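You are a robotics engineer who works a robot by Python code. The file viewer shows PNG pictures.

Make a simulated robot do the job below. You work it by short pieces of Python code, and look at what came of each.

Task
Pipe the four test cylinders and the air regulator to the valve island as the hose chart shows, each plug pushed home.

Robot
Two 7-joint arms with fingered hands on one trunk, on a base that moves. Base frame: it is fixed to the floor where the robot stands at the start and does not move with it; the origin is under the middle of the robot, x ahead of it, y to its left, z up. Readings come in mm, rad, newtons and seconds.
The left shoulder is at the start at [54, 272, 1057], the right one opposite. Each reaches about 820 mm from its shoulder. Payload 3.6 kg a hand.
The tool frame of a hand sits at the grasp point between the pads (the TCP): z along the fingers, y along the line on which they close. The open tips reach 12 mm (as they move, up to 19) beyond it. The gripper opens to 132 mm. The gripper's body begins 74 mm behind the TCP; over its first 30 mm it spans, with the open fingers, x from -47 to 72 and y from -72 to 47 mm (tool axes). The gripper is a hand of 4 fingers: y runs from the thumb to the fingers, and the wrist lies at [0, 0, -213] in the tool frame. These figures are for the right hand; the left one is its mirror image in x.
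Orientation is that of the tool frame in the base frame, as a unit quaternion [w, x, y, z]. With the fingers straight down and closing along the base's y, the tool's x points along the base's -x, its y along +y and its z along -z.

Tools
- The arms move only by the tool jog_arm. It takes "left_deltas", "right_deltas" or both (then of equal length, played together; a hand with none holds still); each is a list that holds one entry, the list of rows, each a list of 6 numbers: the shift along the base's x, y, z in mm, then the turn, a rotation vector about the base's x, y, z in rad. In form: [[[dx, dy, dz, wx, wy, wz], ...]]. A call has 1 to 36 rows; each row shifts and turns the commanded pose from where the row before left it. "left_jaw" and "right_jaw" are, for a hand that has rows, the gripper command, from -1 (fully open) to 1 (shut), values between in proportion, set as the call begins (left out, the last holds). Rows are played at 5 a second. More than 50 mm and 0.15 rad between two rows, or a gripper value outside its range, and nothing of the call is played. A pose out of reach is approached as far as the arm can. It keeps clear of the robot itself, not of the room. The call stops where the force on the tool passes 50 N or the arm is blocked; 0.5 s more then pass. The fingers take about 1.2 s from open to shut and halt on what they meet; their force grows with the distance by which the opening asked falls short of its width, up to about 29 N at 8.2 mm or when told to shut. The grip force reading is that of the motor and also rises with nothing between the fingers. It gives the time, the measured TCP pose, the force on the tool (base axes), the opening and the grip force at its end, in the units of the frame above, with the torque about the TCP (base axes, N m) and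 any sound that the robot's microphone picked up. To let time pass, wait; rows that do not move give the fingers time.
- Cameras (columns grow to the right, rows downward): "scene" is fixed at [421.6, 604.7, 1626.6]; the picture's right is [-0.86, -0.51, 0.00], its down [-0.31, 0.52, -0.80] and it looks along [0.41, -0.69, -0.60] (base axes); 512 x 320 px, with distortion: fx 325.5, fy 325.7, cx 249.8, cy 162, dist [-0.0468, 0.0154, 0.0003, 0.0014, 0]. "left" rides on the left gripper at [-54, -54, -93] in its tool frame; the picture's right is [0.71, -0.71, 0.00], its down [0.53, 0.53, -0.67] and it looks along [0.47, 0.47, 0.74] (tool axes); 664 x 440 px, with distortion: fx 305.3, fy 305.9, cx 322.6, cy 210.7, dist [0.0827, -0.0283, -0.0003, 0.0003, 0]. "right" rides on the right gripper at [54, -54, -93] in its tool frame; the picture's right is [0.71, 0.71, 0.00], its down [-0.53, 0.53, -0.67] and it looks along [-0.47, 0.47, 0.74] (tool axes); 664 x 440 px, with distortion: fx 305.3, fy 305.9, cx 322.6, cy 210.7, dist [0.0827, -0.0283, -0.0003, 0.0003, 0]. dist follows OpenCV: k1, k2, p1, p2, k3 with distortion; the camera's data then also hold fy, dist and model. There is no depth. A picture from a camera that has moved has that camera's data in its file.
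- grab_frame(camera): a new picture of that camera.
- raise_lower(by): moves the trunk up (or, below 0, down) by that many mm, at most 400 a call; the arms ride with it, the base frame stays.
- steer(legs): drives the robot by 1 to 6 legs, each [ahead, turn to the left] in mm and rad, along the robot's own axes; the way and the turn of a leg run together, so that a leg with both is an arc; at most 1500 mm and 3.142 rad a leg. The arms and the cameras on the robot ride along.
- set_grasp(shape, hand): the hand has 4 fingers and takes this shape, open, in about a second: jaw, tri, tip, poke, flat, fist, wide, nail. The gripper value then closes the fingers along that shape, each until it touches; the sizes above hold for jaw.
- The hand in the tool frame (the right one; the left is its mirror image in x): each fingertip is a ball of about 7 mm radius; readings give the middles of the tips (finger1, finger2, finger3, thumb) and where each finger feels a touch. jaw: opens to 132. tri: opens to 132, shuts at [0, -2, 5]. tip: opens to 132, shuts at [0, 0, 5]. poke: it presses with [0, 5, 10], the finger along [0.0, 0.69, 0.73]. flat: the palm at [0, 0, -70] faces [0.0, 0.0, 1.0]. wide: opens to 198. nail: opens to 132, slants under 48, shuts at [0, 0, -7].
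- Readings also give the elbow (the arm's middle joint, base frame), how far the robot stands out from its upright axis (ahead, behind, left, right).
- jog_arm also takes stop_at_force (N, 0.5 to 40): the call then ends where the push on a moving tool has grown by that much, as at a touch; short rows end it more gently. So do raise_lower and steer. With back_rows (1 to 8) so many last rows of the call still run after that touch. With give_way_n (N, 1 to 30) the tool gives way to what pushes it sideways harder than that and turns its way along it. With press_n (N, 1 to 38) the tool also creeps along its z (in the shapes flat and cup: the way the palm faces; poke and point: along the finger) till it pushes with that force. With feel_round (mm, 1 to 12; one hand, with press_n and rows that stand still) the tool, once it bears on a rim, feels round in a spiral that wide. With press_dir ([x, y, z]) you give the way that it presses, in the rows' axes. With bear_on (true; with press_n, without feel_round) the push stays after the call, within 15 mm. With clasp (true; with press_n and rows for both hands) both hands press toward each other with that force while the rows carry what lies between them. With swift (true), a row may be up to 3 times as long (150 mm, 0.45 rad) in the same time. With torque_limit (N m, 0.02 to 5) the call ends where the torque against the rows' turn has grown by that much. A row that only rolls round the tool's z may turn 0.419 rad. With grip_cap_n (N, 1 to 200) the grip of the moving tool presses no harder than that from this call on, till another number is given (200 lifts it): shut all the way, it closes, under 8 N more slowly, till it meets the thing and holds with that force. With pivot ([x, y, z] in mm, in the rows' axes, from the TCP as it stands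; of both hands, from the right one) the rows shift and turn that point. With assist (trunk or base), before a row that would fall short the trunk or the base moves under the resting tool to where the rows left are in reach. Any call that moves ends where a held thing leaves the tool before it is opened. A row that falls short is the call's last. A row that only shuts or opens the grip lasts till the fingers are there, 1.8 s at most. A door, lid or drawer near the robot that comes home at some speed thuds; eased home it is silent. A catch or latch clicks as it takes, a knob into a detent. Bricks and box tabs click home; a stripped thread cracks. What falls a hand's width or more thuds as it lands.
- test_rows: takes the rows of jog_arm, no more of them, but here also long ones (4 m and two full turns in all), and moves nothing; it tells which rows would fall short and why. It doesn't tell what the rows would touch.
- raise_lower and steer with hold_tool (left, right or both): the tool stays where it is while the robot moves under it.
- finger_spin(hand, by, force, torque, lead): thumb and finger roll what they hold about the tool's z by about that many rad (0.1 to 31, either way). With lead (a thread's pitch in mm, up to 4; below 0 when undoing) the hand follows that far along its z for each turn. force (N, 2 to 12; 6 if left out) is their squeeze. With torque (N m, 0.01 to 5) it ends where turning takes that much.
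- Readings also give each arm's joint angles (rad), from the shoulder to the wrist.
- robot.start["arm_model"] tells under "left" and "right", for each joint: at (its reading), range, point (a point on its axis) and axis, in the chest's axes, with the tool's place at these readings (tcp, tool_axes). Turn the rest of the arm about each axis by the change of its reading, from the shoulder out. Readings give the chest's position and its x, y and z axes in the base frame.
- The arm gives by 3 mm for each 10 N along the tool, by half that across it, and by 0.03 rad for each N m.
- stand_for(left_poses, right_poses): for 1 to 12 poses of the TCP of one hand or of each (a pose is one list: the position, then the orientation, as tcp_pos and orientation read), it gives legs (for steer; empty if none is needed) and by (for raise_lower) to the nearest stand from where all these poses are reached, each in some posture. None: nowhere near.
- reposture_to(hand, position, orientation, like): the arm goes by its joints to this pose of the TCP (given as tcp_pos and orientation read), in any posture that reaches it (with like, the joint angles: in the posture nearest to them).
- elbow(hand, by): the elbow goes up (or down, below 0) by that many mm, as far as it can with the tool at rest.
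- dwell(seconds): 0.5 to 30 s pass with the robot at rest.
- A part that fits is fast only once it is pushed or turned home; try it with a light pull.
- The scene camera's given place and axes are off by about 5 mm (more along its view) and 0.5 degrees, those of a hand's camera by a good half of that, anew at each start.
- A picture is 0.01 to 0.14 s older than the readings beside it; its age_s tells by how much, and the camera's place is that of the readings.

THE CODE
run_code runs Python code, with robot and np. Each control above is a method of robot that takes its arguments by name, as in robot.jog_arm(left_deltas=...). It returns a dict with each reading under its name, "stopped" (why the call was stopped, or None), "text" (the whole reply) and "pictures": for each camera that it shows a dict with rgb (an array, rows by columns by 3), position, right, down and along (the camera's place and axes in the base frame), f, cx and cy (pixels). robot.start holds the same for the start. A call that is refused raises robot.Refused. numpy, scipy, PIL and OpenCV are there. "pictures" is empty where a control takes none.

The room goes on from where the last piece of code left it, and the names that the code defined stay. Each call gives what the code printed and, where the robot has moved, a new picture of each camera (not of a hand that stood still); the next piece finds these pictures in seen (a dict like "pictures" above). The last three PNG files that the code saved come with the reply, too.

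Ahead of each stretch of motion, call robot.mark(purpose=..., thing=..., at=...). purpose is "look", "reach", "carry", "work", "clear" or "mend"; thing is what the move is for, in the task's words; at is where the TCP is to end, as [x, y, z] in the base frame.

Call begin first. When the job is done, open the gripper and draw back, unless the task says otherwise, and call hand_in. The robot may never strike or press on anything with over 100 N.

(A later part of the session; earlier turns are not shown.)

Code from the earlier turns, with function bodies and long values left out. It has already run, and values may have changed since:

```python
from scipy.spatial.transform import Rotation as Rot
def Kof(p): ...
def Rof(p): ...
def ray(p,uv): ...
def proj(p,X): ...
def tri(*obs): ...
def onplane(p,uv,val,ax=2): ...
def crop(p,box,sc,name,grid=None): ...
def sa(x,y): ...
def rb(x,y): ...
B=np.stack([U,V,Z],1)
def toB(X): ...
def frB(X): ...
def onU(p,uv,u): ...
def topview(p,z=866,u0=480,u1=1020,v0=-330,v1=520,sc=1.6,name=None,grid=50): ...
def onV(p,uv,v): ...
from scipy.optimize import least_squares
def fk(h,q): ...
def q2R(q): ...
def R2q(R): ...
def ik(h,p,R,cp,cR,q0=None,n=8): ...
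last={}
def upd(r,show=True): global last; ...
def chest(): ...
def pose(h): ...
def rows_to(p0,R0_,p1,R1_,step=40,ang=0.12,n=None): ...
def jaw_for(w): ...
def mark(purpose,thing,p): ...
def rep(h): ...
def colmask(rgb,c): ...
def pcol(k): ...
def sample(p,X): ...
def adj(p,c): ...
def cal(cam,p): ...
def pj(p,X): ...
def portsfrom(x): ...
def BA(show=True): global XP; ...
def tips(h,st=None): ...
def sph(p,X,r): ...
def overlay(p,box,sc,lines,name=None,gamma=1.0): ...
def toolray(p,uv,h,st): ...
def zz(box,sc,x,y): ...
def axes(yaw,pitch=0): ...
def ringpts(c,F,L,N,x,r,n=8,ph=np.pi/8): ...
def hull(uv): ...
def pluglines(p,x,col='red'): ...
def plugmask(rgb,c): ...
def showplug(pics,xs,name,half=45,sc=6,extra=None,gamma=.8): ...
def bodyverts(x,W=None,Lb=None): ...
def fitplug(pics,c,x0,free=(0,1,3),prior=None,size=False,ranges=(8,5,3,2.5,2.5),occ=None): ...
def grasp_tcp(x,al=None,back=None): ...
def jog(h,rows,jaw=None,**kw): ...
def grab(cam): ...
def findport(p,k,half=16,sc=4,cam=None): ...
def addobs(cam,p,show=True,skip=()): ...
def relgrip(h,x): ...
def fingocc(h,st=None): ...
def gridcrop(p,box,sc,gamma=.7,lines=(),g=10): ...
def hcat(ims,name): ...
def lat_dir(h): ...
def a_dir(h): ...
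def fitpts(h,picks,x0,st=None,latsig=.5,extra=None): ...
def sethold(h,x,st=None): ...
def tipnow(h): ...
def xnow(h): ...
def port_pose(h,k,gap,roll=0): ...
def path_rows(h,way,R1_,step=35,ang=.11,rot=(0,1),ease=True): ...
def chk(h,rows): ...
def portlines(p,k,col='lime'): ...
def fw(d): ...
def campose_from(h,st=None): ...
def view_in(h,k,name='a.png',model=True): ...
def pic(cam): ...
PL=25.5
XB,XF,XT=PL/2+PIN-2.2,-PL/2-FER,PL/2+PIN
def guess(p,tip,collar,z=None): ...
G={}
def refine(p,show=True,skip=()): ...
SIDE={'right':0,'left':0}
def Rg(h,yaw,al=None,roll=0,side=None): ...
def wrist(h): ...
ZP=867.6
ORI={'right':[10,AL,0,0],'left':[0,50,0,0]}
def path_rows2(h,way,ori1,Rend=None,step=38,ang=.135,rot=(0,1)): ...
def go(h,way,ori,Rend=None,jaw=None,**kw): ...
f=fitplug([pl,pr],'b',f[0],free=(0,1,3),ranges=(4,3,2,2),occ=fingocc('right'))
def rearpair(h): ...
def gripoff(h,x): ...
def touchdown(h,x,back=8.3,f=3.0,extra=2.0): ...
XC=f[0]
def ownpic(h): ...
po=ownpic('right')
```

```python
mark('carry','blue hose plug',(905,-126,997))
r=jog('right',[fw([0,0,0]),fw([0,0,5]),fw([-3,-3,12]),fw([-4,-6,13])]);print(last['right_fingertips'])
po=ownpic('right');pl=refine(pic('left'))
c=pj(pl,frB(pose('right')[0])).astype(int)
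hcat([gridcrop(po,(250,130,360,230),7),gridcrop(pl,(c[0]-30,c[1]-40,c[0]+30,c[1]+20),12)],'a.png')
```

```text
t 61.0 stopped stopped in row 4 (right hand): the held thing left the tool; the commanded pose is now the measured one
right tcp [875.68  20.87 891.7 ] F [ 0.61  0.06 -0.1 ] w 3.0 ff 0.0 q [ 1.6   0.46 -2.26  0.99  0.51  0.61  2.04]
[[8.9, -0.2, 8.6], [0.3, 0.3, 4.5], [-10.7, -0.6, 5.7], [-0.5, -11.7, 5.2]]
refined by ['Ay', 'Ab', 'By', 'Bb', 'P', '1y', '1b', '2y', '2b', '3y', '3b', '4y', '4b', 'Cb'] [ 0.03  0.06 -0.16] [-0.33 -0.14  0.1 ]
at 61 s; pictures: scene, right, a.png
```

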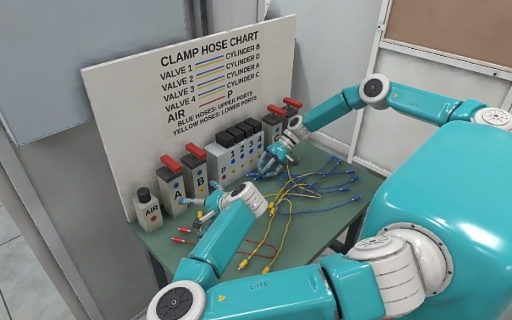

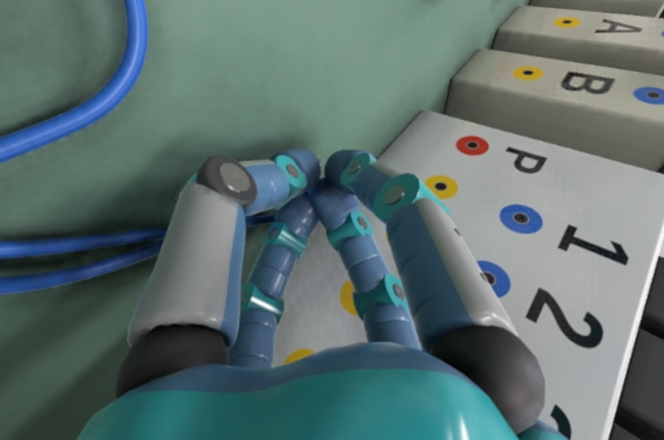

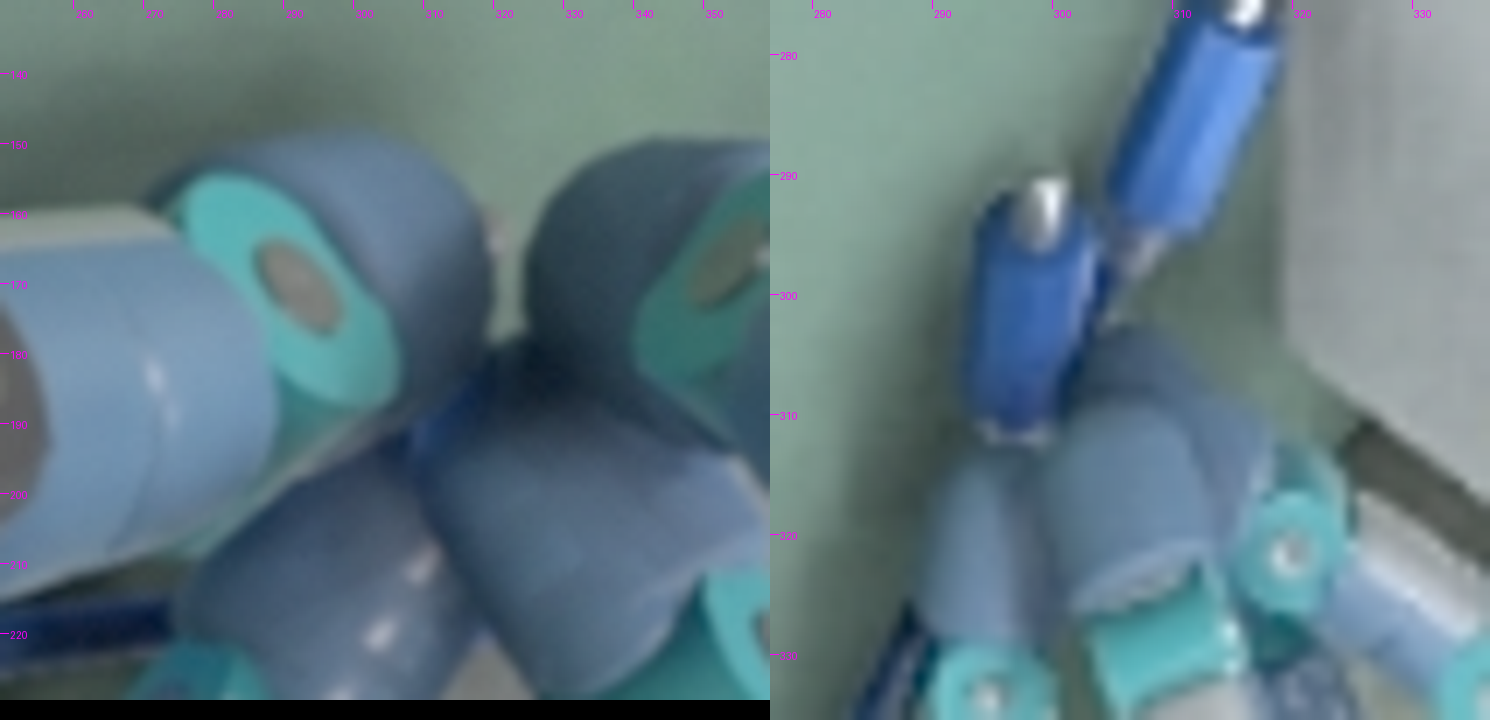

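```python
mark('mend','blue hose plug',(878,24,883))
r=jog('right',[np.zeros(6)]*2,jaw=jaw_for(30))
pr=refine(pic('right'));pl=refine(pic('left'))
f=fitplug([pl,pr],'b',XC+[2,2,0,0,0],free=(0,1,3),ranges=(6,4,3,2,2),occ=fingocc('right'));print(f)
relgrip('right',f[0])
showplug([pl,pr],[f[0]],'a.png',half=40)
```

```text
t 61.9 stopped None
right tcp [875.83  20.7  892.1 ] F [-0.14 -0.66  0.  ] w 31.1 ff 0.1 q [ 1.6   0.46 -2.26  0.99  0.51  0.61  2.04]
refined by ['Ay', 'By', '3y'] [0.03 0.   0.1 ] [ 0.18 -1.54  0.38]
refined by ['Ay', 'Ab', 'By', 'Bb', 'P', '1y', '1b', '2y', '2b', '3y', '3b', '4b', 'Cb', 'Db'] [ 0.03  0.05 -0.17] [-0.33 -0.03  0.08]
(array([883.66,  24.9 , 867.6 ,  78.12,   0.  ]), 49, 0.29)
tips rel plug (along,left,up)
 [[  7.49  21.48  32.73]
 [  8.21  -8.52  32.62]
 [-12.43  -8.02   9.88]
 [-11.46  22.65   9.33]]
at 62 s; pictures: scene, right, a.png
```

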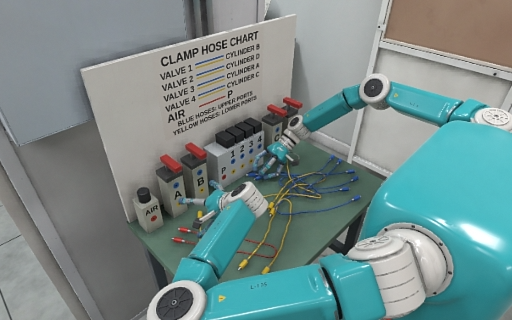

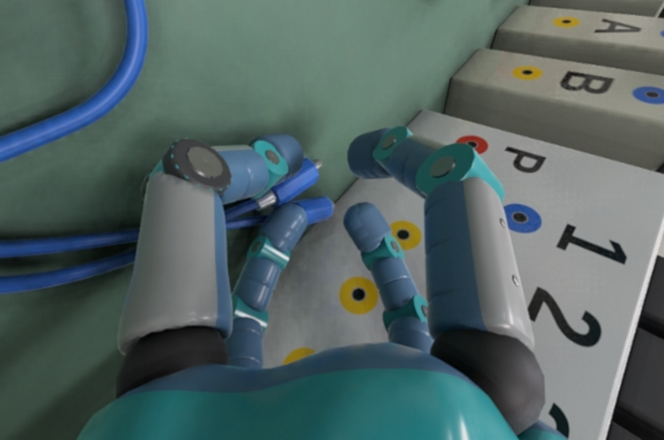

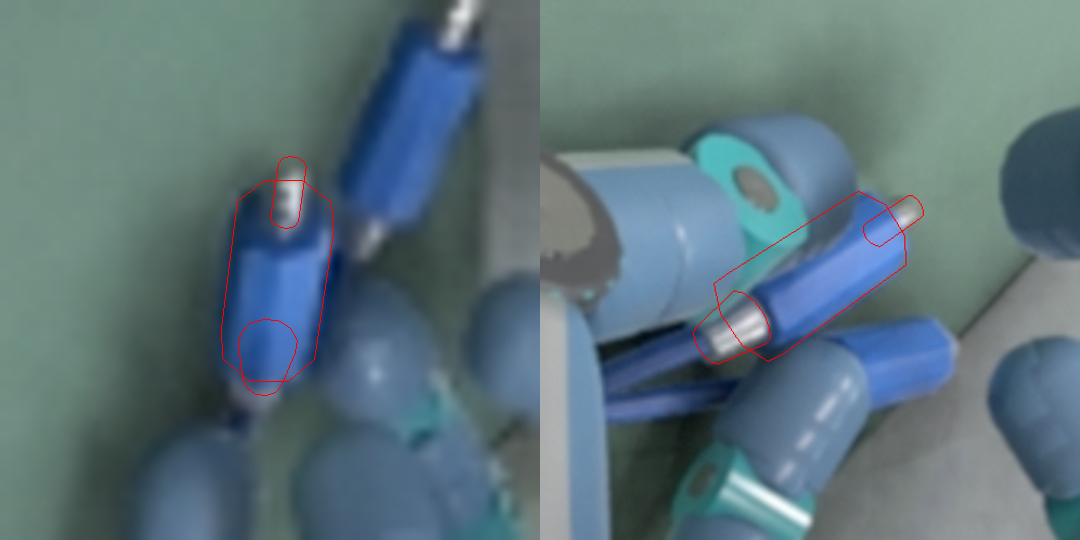

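```python
XC=f[0]
fa=fitplug([pl,pr],'b',G['B1a'],free=(0,1,3),ranges=(5,4,3,2,2),occ=fingocc('right'));print(fa);G['B1a']=fa[0]
showplug([pl,pr],[fa[0]],'a.png',half=40)
for nm,x in(('b',XC),('a',fa[0])):
    F,L,N=axes(x[3]);print(nm,'collar end',x[:3]+XF*F,'rear',x[:3]-PL/2*F,'tip',x[:3]+XT*F)
print(toB(tips('right')))
```

```text
(array([912.09,  31.  , 867.62,  54.52,   0.  ]), 76, 0.34)
b collar end [879.49   5.09 867.6 ] rear [881.03  12.43 867.6 ] tip [888.24  46.68 867.6 ]
a collar end [900.34  14.51 867.62] rear [904.69  20.62 867.62] tip [925.01  49.12 867.62]
[[864.18  36.66 900.33]
 [893.69  31.18 900.22]
 [888.95  11.09 877.48]
 [859.13  18.35 876.93]]
at 62 s; pictures: a.png
```

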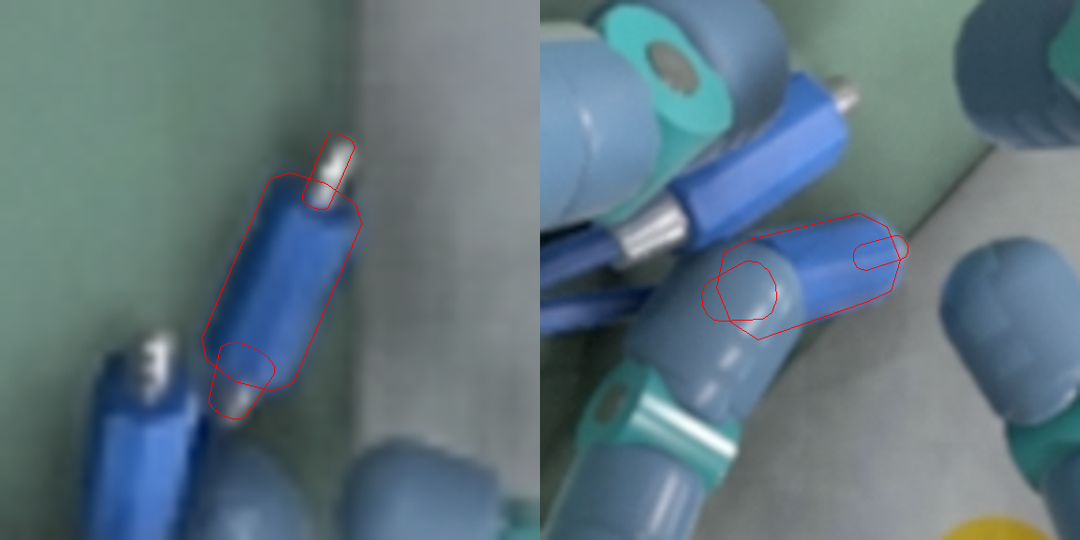

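```python
def rear_mid(h,w):
    p,R=pose(h);s_=(w/2+7)/2**.5;a=R@(a_dir(h)*(1 if SIDE[h]%360==0 else -1));return p-s_*a+5*R[:,2]
F,L,N=axes(XC[3])
d=XC[:3]-2*F+[0,0,14]-rear_mid('right',12);print(d)
mark('mend','blue hose plug',pose('right')[0]+d+24*L-[0,0,4])
r=jog('right',[fw([0,0,2]),fw(d*[1,1,0]/2),fw(d*[1,1,0]/2),fw([0,0,d[2]-2])],jaw=jaw_for(12))
relgrip('right',XC)
r=jog('right',[fw([0,0,-2])]*4,stop_at_force=2.5)
relgrip('right',XC)
```

```text
[ 7.87  4.27 -0.24]
t 63.2 stopped None
right tcp [882.96  23.84 892.7 ] F [-0.44  0.5   0.2 ] w 13.7 ff 0.8 q [ 1.58  0.44 -2.22  0.93  0.43  0.63  2.1 ]
tips rel plug (along,left,up)
 [[ 4.88  5.73 28.77]
 [ 4.61 -5.02 28.1 ]
 [-3.09 -5.24 18.77]
 [-3.25  6.36 19.07]]
t 64.6 stopped stopped in row 4 (right hand): the force on the tool changed by as much as was asked; the commanded pose now lies on the row's line, as far along as the tool got
right tcp [882.82  25.15 887.  ] F [0.65 0.28 1.7 ] w 11.8 ff 0.1 q [ 1.56  0.43 -2.22  0.91  0.43  0.64  2.09]
   right_touch: [-, -, [-11.4, -3.7, 13.2], [-4.8, -12.8, 10.7]]
tips rel plug (along,left,up)
 [[ 9.3   8.76 23.23]
 [ 9.11 -7.29 22.32]
 [-2.88 -8.36  9.1 ]
 [-1.67 10.29  9.28]]
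at 65 s; pictures: scene, right
```

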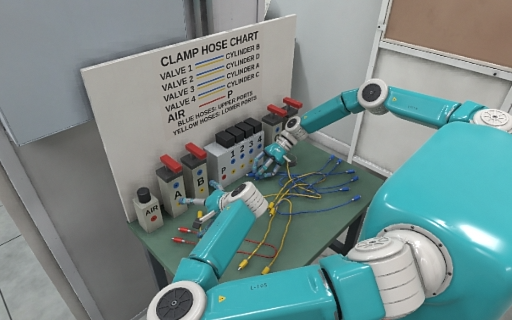

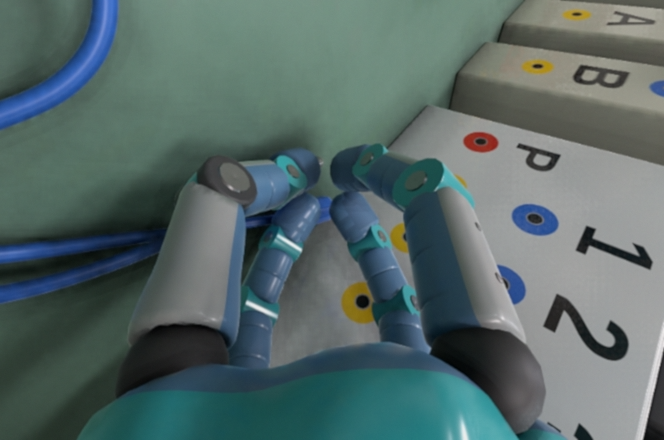

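```python
dd=28*L-3*F
r=jog('right',[fw(dd/6+[0,0,-.4])]+[fw(dd/6)]*5)
r=jog('right',[fw([0,0,4]),fw(-3*F+[0,0,2]),np.zeros(6)],jaw=jaw_for(30))
pr=refine(pic('right'));pl=refine(pic('left'))
f=fitplug([pl,pr],'b',XC+np.r_[dd,0,0],free=(0,1,3),ranges=(8,6,4,3,2,2),occ=fingocc('right'));print(f)
relgrip('right',f[0])
showplug([pl,pr],[f[0]],'a.png',half=50)
```

```text
t 66.5 stopped None
right tcp [854.25  29.45 887.2 ] F [-0.42  0.82  0.4 ] w 12.8 ff 0.0 q [ 1.59  0.51 -2.18  1.12  0.44  0.5   2.03]
   right_touch: [-, -, [-10.3, -5.4, 11.6], [-4.1, -14.3, 11.4]]
t 67.3 stopped None
right tcp [855.96  25.35 892.4 ] F [1.11 0.09 0.  ] w 30.9 ff 0.1 q [ 1.6   0.53 -2.18  1.14  0.44  0.5   2.03]
refined by ['AIR', 'Ay', 'By', 'Bb', '3y'] [ 0.09 -0.06  0.07] [-0.83 -0.91 -0.01]
refined by ['Ay', 'Ab', 'By', 'Bb', 'P', '1y', '1b', '2y', '2b', '3y', '3b', '4y', '4b', 'Cb'] [ 0.03  0.05 -0.17] [-0.38 -0.07  0.03]
(array([858.73,  27.85, 867.6 ,  94.73,   0.  ]), 46, 0.07)
tips rel plug (along,left,up)
 [[ 15.86  12.62  32.51]
 [  6.07 -15.58  33.55]
 [-13.75 -11.07   9.57]
 [ -3.78  19.9    9.27]]
at 68 s; pictures: scene, right, a.png
```

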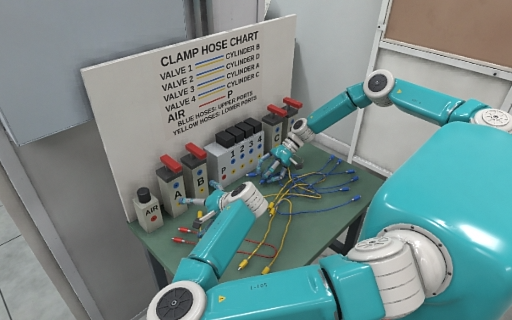

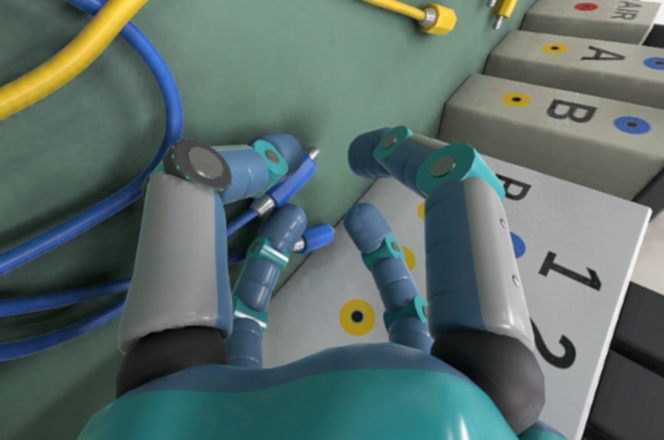

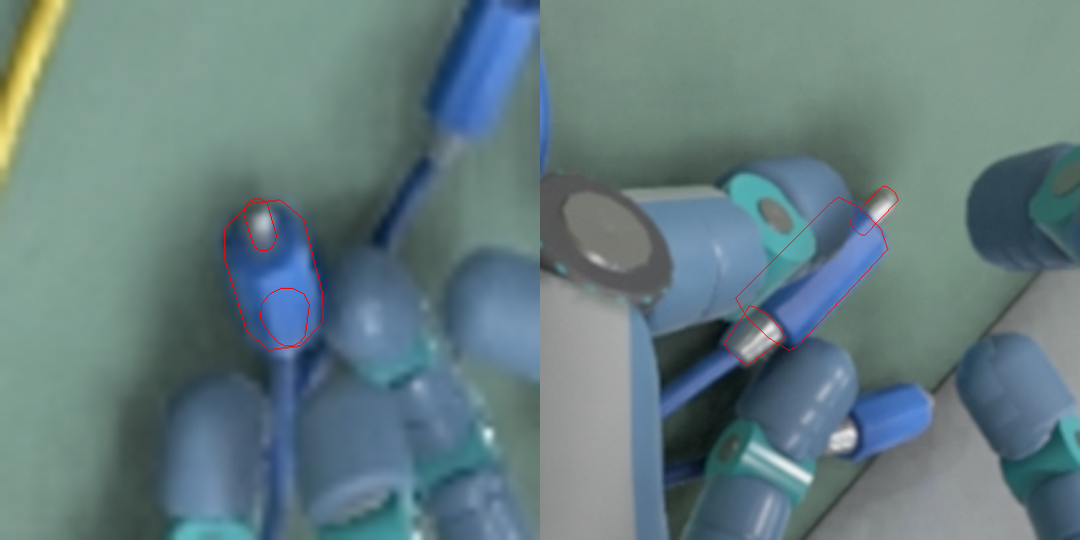

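```python
XC=f[0];x=XC.copy();x[3]=90
g=grasp_tcp(x,al=51,back=8.3)
mark('reach','blue hose plug',g)
r=go('right',[g+[0,0,7]],[90,51,0,180],step=15,ang=.09)
r=touchdown('right',XC,f=4)
r=jog('right',[np.zeros(6)]*4,jaw=jaw_for(11));print(last['right_fingertips'])
po=ownpic('right')
gridcrop(po,(240,120,370,240),8).save('a.png')
```

```text
4 rows
t 69.5 stopped None
right tcp [858.07  23.63 890.2 ] F [-0.1   0.39  1.  ] w 30.9 ff 0.1 q [ 1.54  0.41 -2.22  0.81  0.34  0.88  2.03]
err [-0.65 -0.4   0.62] [-0.15  0.19  0.04]
corr [1.38 0.59 0.  ] down 8.53255537539169
t 70.8 stopped None
right tcp [860.    24.56 883.3 ] F [ 0.62 -1.18  3.2 ] w 30.6 ff 0.0 q [ 1.51  0.39 -2.21  0.76  0.34  0.89  2.02]
   right_touch: [-, -, -, [-4.9, -22.3, 13.4]]
grip offset [-8.   -0.62  2.07] [-9.42 -0.5   0.31]
t 72.3 stopped None
right tcp [859.03  24.3  880.7 ] F [ 0.71 -0.74  2.1 ] w 16.4 ff 21.3 q [ 1.51  0.39 -2.21  0.76  0.34  0.89  2.03]
   right_touch: [-, -, [-13.4, -3.1, 4.6], [-2.9, -10.6, 4.8]]
[[6.9, -0.1, -0.4], [0.2, 2.0, -0.4], [-14.8, -0.4, 4.6], [-0.5, -11.4, 2.9]]
at 72 s; pictures: scene, right, a.png
```

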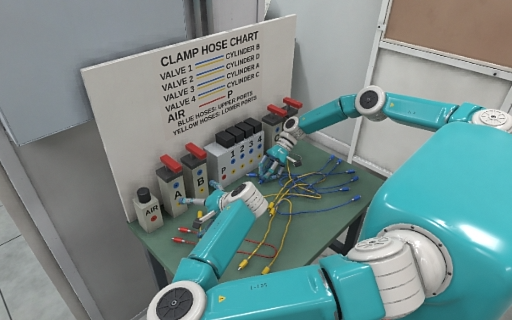

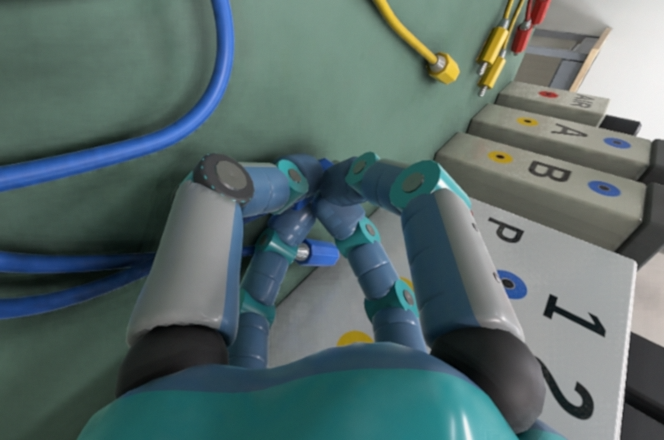

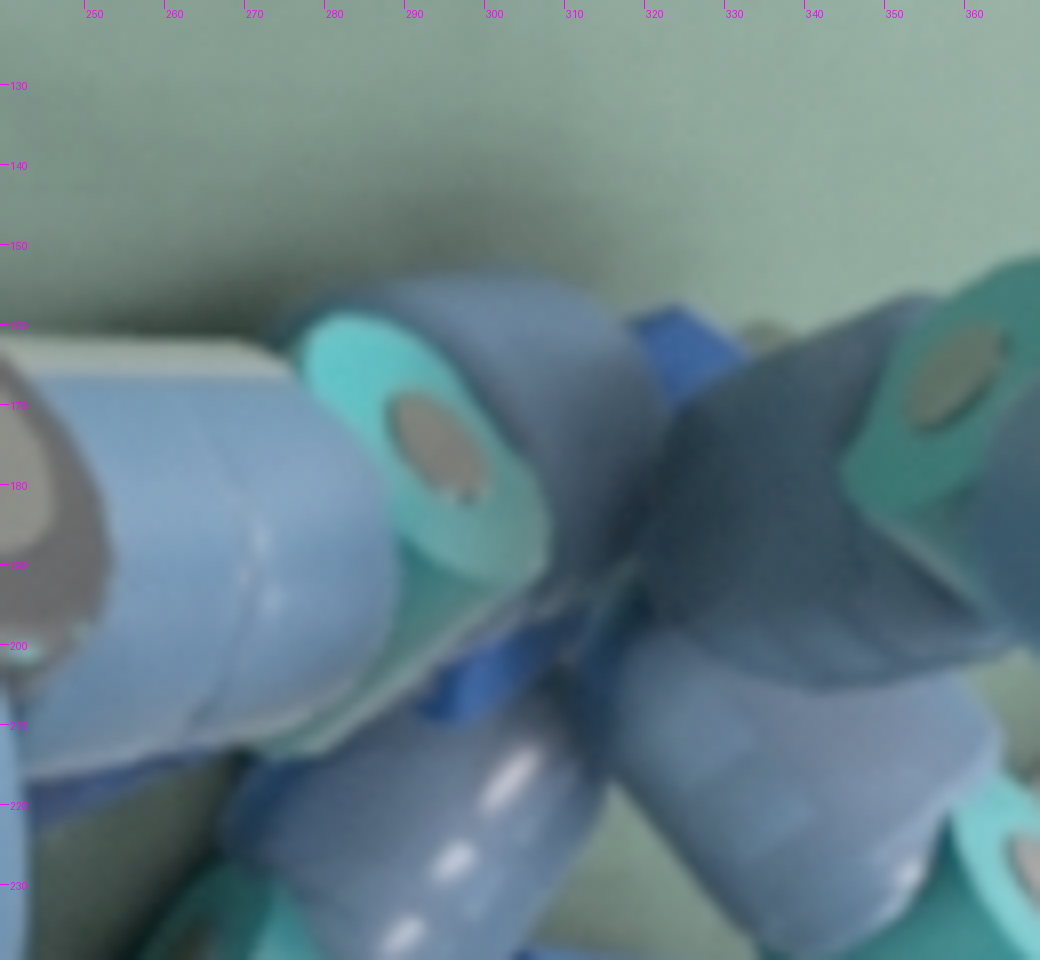

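```python
mark('carry','blue hose plug',(905,-126,997))
r=jog('right',[fw([0,0,0]),fw([0,0,4]),fw([-2,-2,7]),fw([-4,-4,9])]);print(last['right_fingertips'])
po=ownpic('right');pl=refine(pic('left'))
c=pj(pl,frB(pose('right')[0])).astype(int)
hcat([gridcrop(po,(250,130,360,230),7),gridcrop(pl,(c[0]-30,c[1]-40,c[0]+30,c[1]+20),12)],'a.png')
```

```text
t 73.7 stopped None
right tcp [854.1   18.75 901.2 ] F [0.14 0.24 1.  ] w 14.9 ff 6.7 q [ 1.55  0.47 -2.16  0.89  0.27  0.84  2.06]
   right_touch: [-, -, [-13.4, -3.5, 6.1], [-4.2, -10.6, 6.3]]
[[9.2, -0.2, 2.3], [0.2, 2.0, -0.4], [-15.4, 0.5, 4.7], [0.2, -11.2, 3.8]]
refined by ['Ay', 'Ab', 'By', 'Bb', 'P', '1y', '1b', '2y', '2b', '3y', '3b', '4y', '4b', 'Cb'] [ 0.02  0.06 -0.15] [-0.33 -0.04  0.01]
at 74 s; pictures: scene, right, a.png
```

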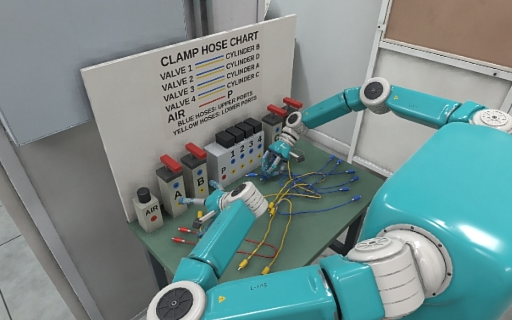

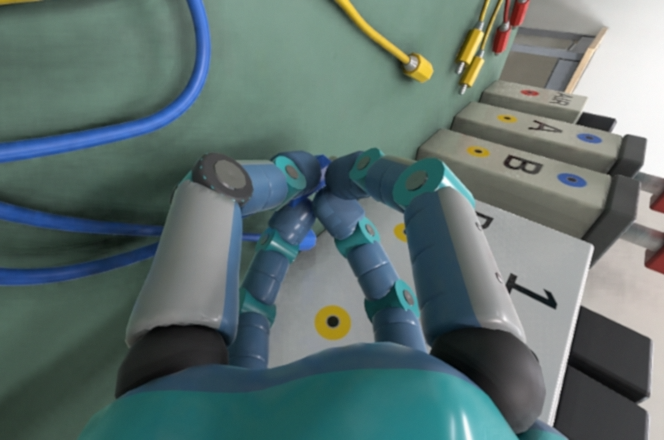

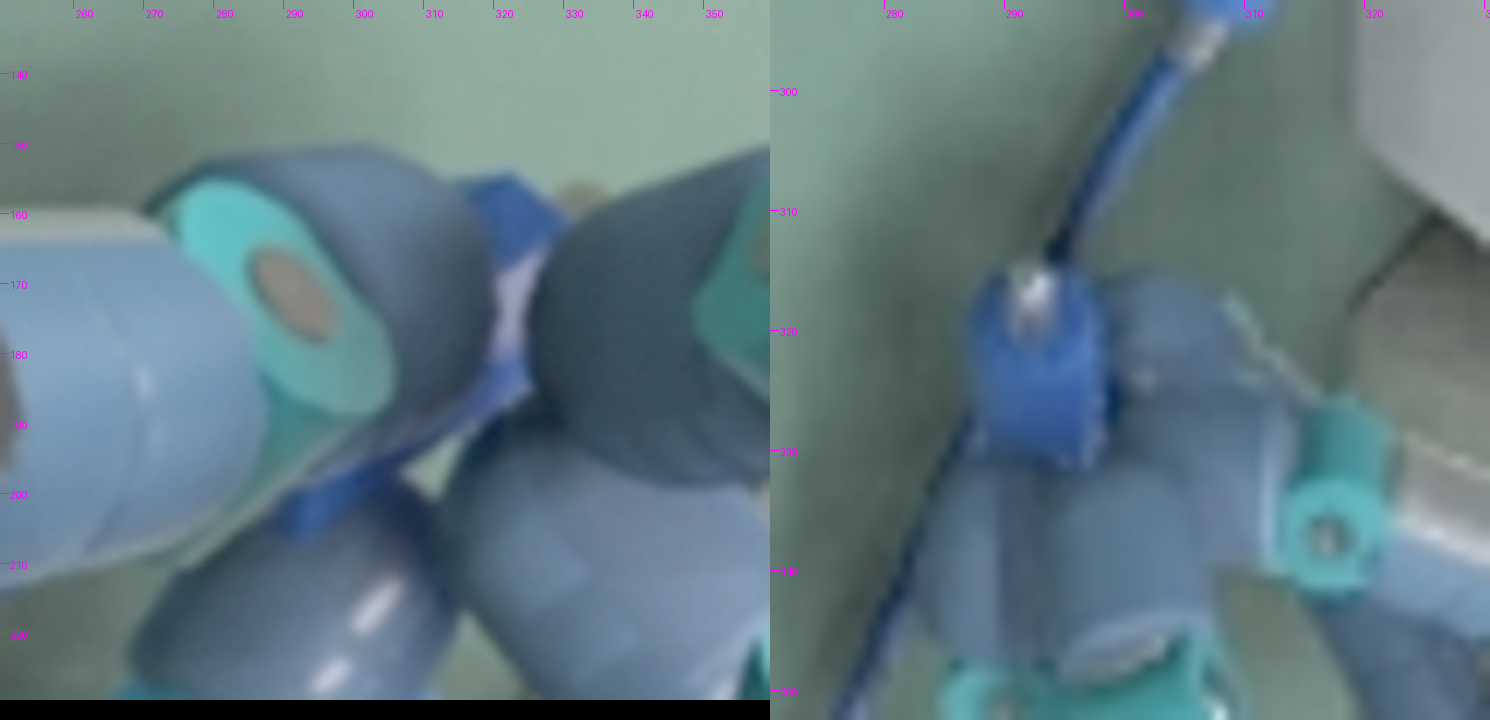

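```python
def fitpts(h,picks,x0,st=None,latsig=.5,extra=None,asig=6,psig=5):
    st=st or last
    T=toB(tips(h,st));i,j=rearpair(h);mid=(T[i]+T[j])/2;Lh=B.T@q2R(st[h+'_orientation'])@lat_dir(h);tcp=toB(st[h+'_tcp_pos'])
    def f(x):
        F,L,N=axes(x[3],x[4]);r=[]
        for p,a,uv,sg in picks:r+=list((pj(p,frB(x[:3]+a*F))-uv)/sg)
        G_=x[:3]+F*((mid-x[:3])@F);r.append(((G_-(.7*mid+.3*tcp))@Lh)/latsig)
        r+=list((x[3:]-np.array(x0[3:]))/asig)+list((x[:3]-np.array(x0[:3]))/psig)
        return np.array(r)
    r=least_squares(f,np.array(x0,float));return r.x,r.fun
x0=XC+np.r_[pose('right')[0]-[859.03,24.3,880.7],0,0]
xx,res=fitpts('right',[(po,XB,(332.5,160.5),.7),(pl,XT,(292.3,316.2),.7),(pl,PL/2,(292.5,320.5),1)],x0,latsig=1.5);print(x0,xx,res);relgrip('right',xx)
f=fitplug([po,pl],'b',xx,free=(0,1,2,3,4),ranges=(3,2,2),occ=fingocc('right'),prior=[1,1,1,3,3]);print(f)
showplug([po,pl],[xx,f[0]],'a.png',half=30)
```

```text
[853.79  22.29 888.1   94.73   0.  ] [855.07  22.22 886.61  91.68  -0.71] [ 0.06  0.06 -0.37  0.28  0.21 -0.31  0.03 -0.51 -0.12  0.25 -0.01 -0.3 ]
tips rel plug (along,left,up)
 [[  2.33   7.54  18.11]
 [ -3.01  -0.22  16.01]
 [ -6.81 -10.07   3.35]
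 [ -5.23   9.19   6.1 ]]
(array([855.12,  22.19, 886.06,  91.6 ,  -1.1 ]), 10, 0.21)
at 74 s; pictures: a.png
```

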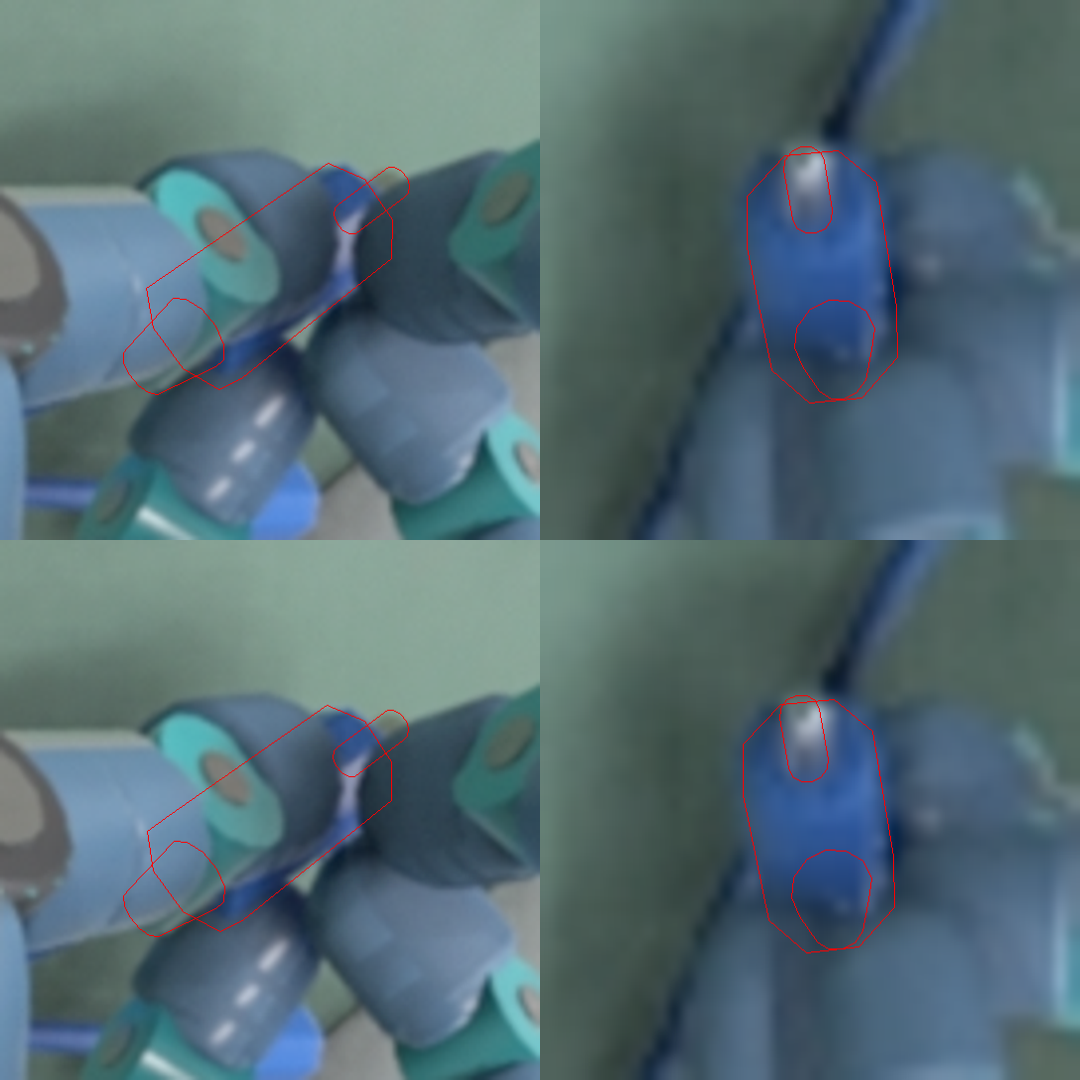

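```python
sethold('right',xx)
R_=Rg('right',48,51,0,180);xt=np.array([850,36,ZP+2.5]);p,R=pose('right');c_tool=R.T@(xx[:3]-p)
tp=xt-R_@c_tool;print(tp)
mark('mend','blue hose plug',tp)
r=go('right',[(tp+p)/2+[0,0,4],tp],[48,51,0,180],step=12,ang=.11,rot=(0,.85))
r=jog('right',[fw([0,0,-1.5])]*3,stop_at_force=1.5)
r=jog('right',[np.zeros(6)]*2,jaw=jaw_for(32))
pr=refine(pic('right'));pl=refine(pic('left'))
f=fitplug([pl,pr],'b',[850,36,ZP,55,0],free=(0,1,3),ranges=(8,6,4,3,2,2),occ=fingocc('right'));print(f)
relgrip('right',f[0])
showplug([pl,pr],[f[0]],'a.png',half=50)
```

```text
held tip [ 3.07  3.53 29.33] axis [0.46 0.42 0.78]
[846.93  34.06 884.68]
10 rows
t 75.4 stopped stopped in row 6 (right hand): the held thing left the tool; the commanded pose is now the measured one
right tcp [851.62  28.44 896.  ] F [-0.51 -0.03  0.2 ] w 12.1 ff 6.5 q [ 1.58  0.61 -2.08  1.31  0.42  0.27  2.07]
err [ 4.69 -5.63 11.32] [ 0.11  0.21 20.73]
t 76.3 stopped None
right tcp [850.26  28.49 892.  ] F [-0.14 -0.24 -0.4 ] w 10.5 ff 0.1 q [ 1.57  0.6  -2.07  1.31  0.42  0.26  2.06]
t 77.4 stopped None
right tcp [850.24  28.59 892.3 ] F [-0.01  0.41  0.4 ] w 31.6 ff 0.0 q [ 1.57  0.6  -2.07  1.31  0.42  0.26  2.06]
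   right_touch: [-, -, [-23.4, -5.4, 8.4], -]
refined by ['By', '3y'] [ 0.04 -0.18  0.16] [-0.8  -0.43  0.72]
refined by ['Ay', 'Ab', 'By', 'Bb', 'P', '1y', '1b', '2y', '2b', '3y', '3b', '4y', '4b', 'Cb'] [ 0.02  0.06 -0.17] [-0.32 -0.    0.04]
(array([854.4 ,  30.44, 867.6 ,  90.59,   0.  ]), 51, 0.11)
tips rel plug (along,left,up)
 [[ 17.33  13.67  34.86]
 [  5.32 -15.8   34.59]
 [-13.63  -8.99   8.57]
 [ -1.68  21.42   8.81]]
at 78 s; pictures: scene, right, a.png
```

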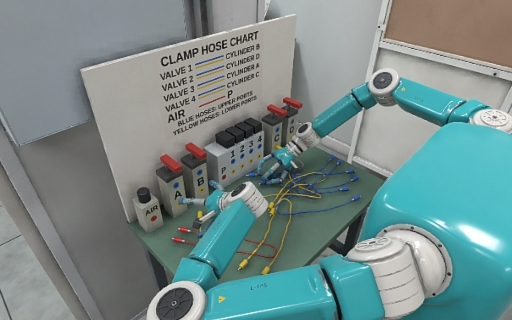

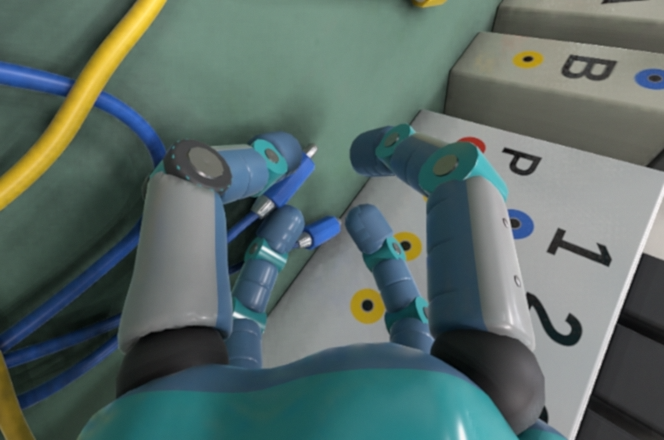

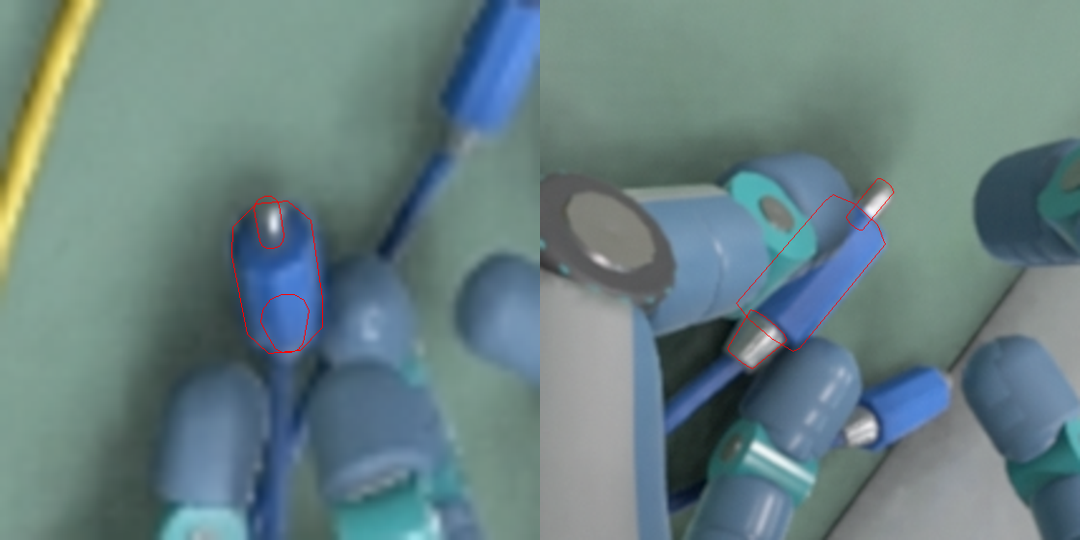

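```python
ORI['right']=[68.7,51,0,180]
XC=f[0];F,L,N=axes(XC[3])
cpt=XC[:3]-23*F;print(cpt)
xv=np.r_[cpt,60,0];g=grasp_tcp(xv,al=51,back=-1.5);print(g)
mark('mend','blue hose plug',g)
p=pose('right')[0]
r=go('right',[p+[-4,-3,40],g+[-8,0,62]],[60,51,0,0],rot=(.25,1),jaw=jaw_for(32)) if False else None
r=jog('right',[fw([-1,-1,12]),fw([-2,-2,18])])
r=go('right',[g+[-3,0,62]],[60,51,0,0],ang=.145)
pr=refine(pic('right'));pl=refine(pic('left'))
f=fitplug([pl,pr],'b',XC,free=(0,1,3),ranges=(4,3,2,2),occ=fingocc('right'));print(f)
fa=fitplug([pl,pr],'b',G['B1a'],free=(0,1,3),ranges=(6,4,3,2,2),occ=fingocc('right'));print(fa)
showplug([pl,pr],[f[0],fa[0]],'a.png',half=50)
```

```text
[854.64   7.44 867.6 ]
[857.63  12.62 882.58]
t 78.3 stopped None
right tcp [847.49  24.54 920.7 ] F [-0.22  0.05 -0.2 ] w 31.1 ff 0.1 q [ 1.64  0.65 -2.09  1.39  0.43  0.25  2.09]
23 rows
t 83.4 stopped None
right tcp [856.04  13.78 945.3 ] F [-0.38 -0.52 -0.3 ] w 31.1 ff 0.1 q [ 1.57  0.76 -1.87  1.5  -0.94  0.13  0.3 ]
err [1.41 1.16 0.72] [ 0.07  0.2  -0.  ]
refined by ['1y', '1b', '2y', '2b'] [-0.15 -0.02  0.01] [-1.4  -0.17  1.46]
refined by ['Ay', 'Ab', 'By', 'Bb', 'P', '1y', '1b', '2y', '2b', '3y', '3b', '4y', '4b'] [ 0.03  0.06 -0.17] [-0.38 -0.09  0.01]
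(array([854.54,  31.69, 867.6 ,  89.68,   0.  ]), 33, 0.19)
(array([911.74,  31.63, 867.62,  53.69,   0.  ]), 92, 0.45)
at 83 s; pictures: scene, right, a.png
```

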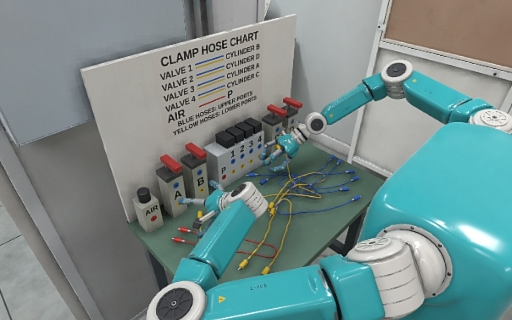

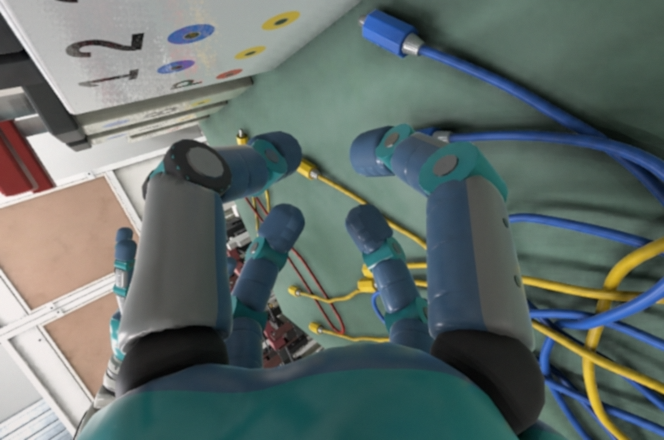

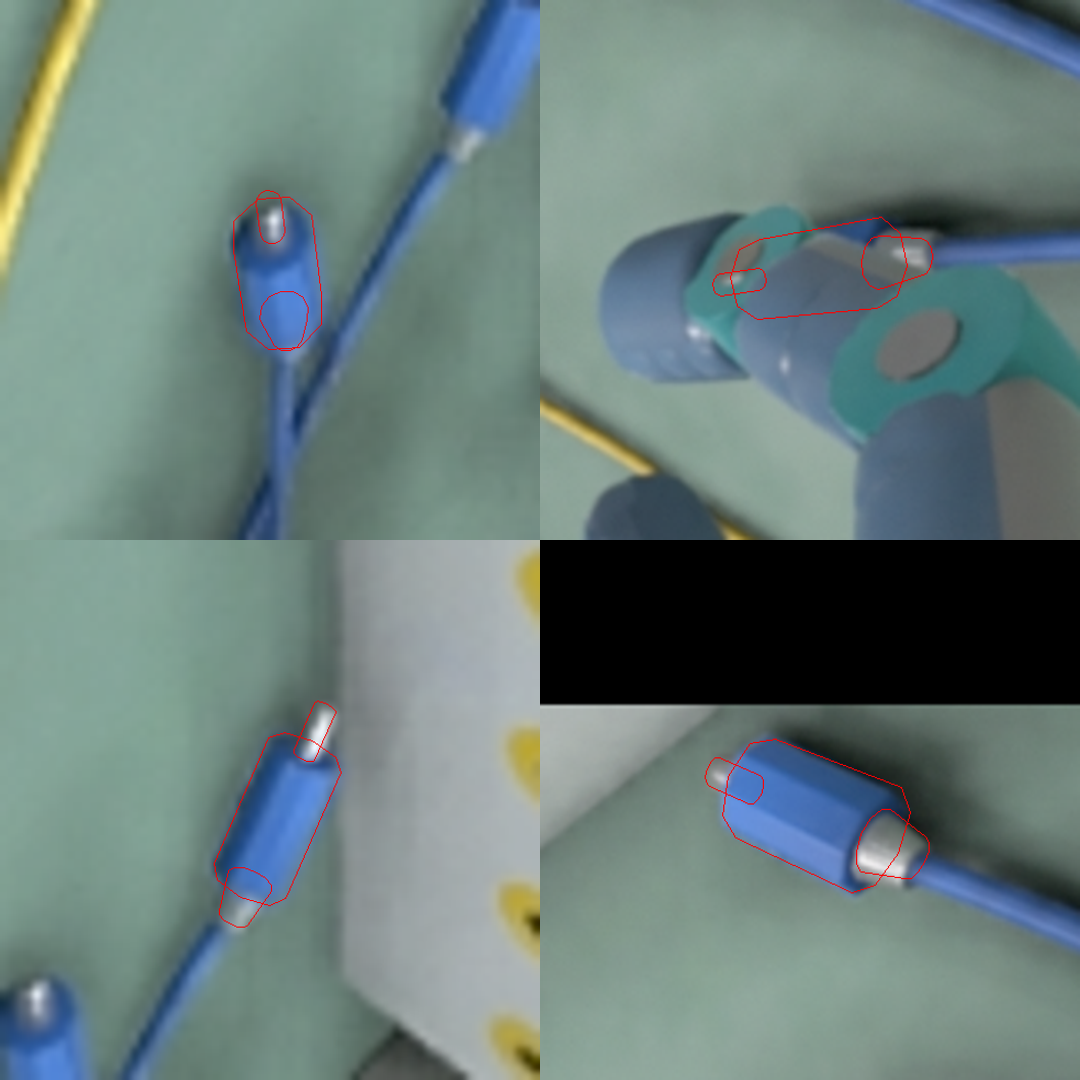

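```python
XC=f[0];G['B1a']=fa[0]
d=np.array([852,18,ZP+2.5])-rear_mid('right',31.1);print(d)
r=go('right',[pose('right')[0]+d+[0,0,14],pose('right')[0]+d],[60,51,0,0],step=18)
if not r['stopped']:
    r=jog('right',[fw([-4.5,1,-.7])]+[fw([-4.5,1,0])]*2+[fw([4,-1,0])])
pr=refine(pic('right'));pl=refine(pic('left'))
f=fitplug([pl,pr],'b',[852,31,ZP,65,0],free=(0,1,3),ranges=(8,6,4,3,2,2),occ=fingocc('right'));print(f)
relgrip('right',f[0])
showplug([pl,pr],[f[0]],'a.png',half=50)
```

```text
[ -0.91   9.53 -59.67]
5 rows
t 84.8 stopped None
right tcp [854.27  22.   885.  ] F [ 0.01 -0.41 -0.1 ] w 31.1 ff 0.0 q [ 1.43  0.67 -1.83  1.39 -0.97  0.1   0.23]
err [-0.86 -1.31 -0.63] [0.06 0.04 0.02]
t 86.0 stopped None
right tcp [845.11  26.08 885.6 ] F [ 0.27 -0.24  1.3 ] w 31.1 ff 0.1 q [ 1.47  0.67 -1.9   1.44 -0.96  0.04  0.27]
refined by ['P', '1y'] [-0.07 -0.03 -0.05] [-0.05  0.22 -0.  ]
refined by ['Ay', 'Ab', 'By', 'Bb', 'P', '1y', '1b', '2y', '2b', '3y', '3b', '4y', '4b', 'Cb', 'Db'] [ 0.03  0.05 -0.17] [-0.39 -0.04  0.  ]
(array([851.81,  32.18, 867.6 ,  31.69,   0.  ]), 6, 0.45)
tips rel plug (along,left,up)
 [[ -7.47 -19.09   2.06]
 [-22.32   9.05   2.1 ]
 [ -3.24  19.34  27.4 ]
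 [ 11.19  -9.03  27.56]]
at 86 s; pictures: scene, right, a.png
```

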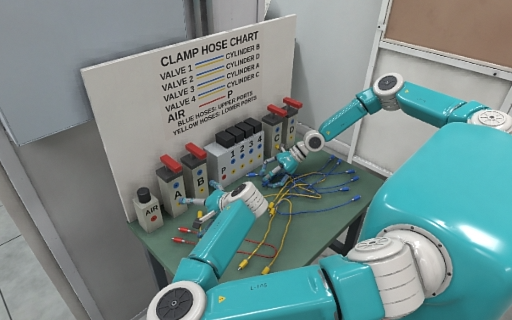

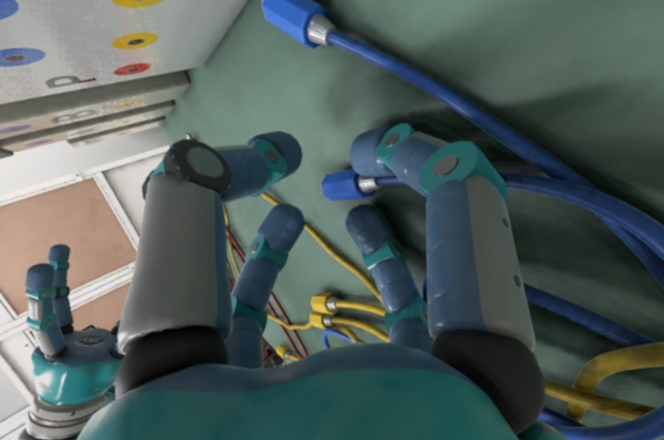

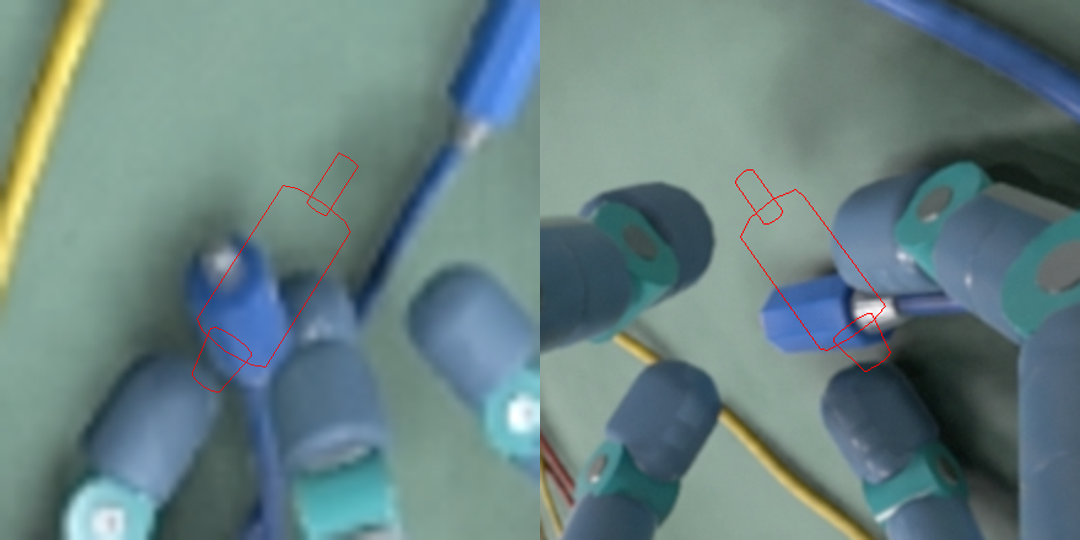

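```python
f=fitplug([pl,pr],'b',[842,33,ZP,97,0],free=(0,1,3),ranges=(8,6,4,3,2,2),occ=fingocc('right'));print(f)
showplug([pl,pr],[f[0]],'a.png',half=50)
XC=f[0]
def Rside(sd): return Rot.from_rotvec([0,0,-np.radians(sd)]).as_matrix()
a_dir0=a_dir;lat_dir0=lat_dir
def a_t(h): return Rside(SIDE[h])@a_dir0(h)
def lat_dir(h): return Rside(SIDE[h])@lat_dir0(h)
def rearpair(h):
    T=np.array(last[h+'_fingertips']);T[:,2]=0;return tuple(np.argsort((T/np.linalg.norm(T,axis=1,keepdims=True))@a_t(h))[:2])
def rear_mid(h,w):
    p,R=pose(h);s_=(w/2+7)/2**.5;return p-s_*(R@a_t(h))+5*R[:,2]
def gripoff(h,x):
    F,L,N=axes(x[3]);p,R=pose(h);s_=(last[h+'_grip_width']/2+7)/2**.5
    a=R@a_t(h);m=p-s_*a+5*R[:,2]
    M=np.stack([F,L,N],1);return (m+(s_-13.5)*a-x[:3])@M,(m-x[:3])@M,M
x=XC.copy();x[3]=90;g=grasp_tcp(x,al=51,back=8);print(g)
rows=path_rows2('right',[pose('right')[0]+[-2,0,24],g+[0,0,26]],[90,51,0,-90],rot=(.5,1));print(len(rows),chk('right',rows))
print(Rg('right',90,51,0,-90)@np.array([1,-1,0])/2**.5)
```

```text
(array([844.11,  30.3 , 867.6 ,  97.91,   0.  ]), 41, 0.43)
[844.11  26.78 882.58]
31 True
[0.   0.63 0.78]
at 86 s; pictures: scene, a.png
```

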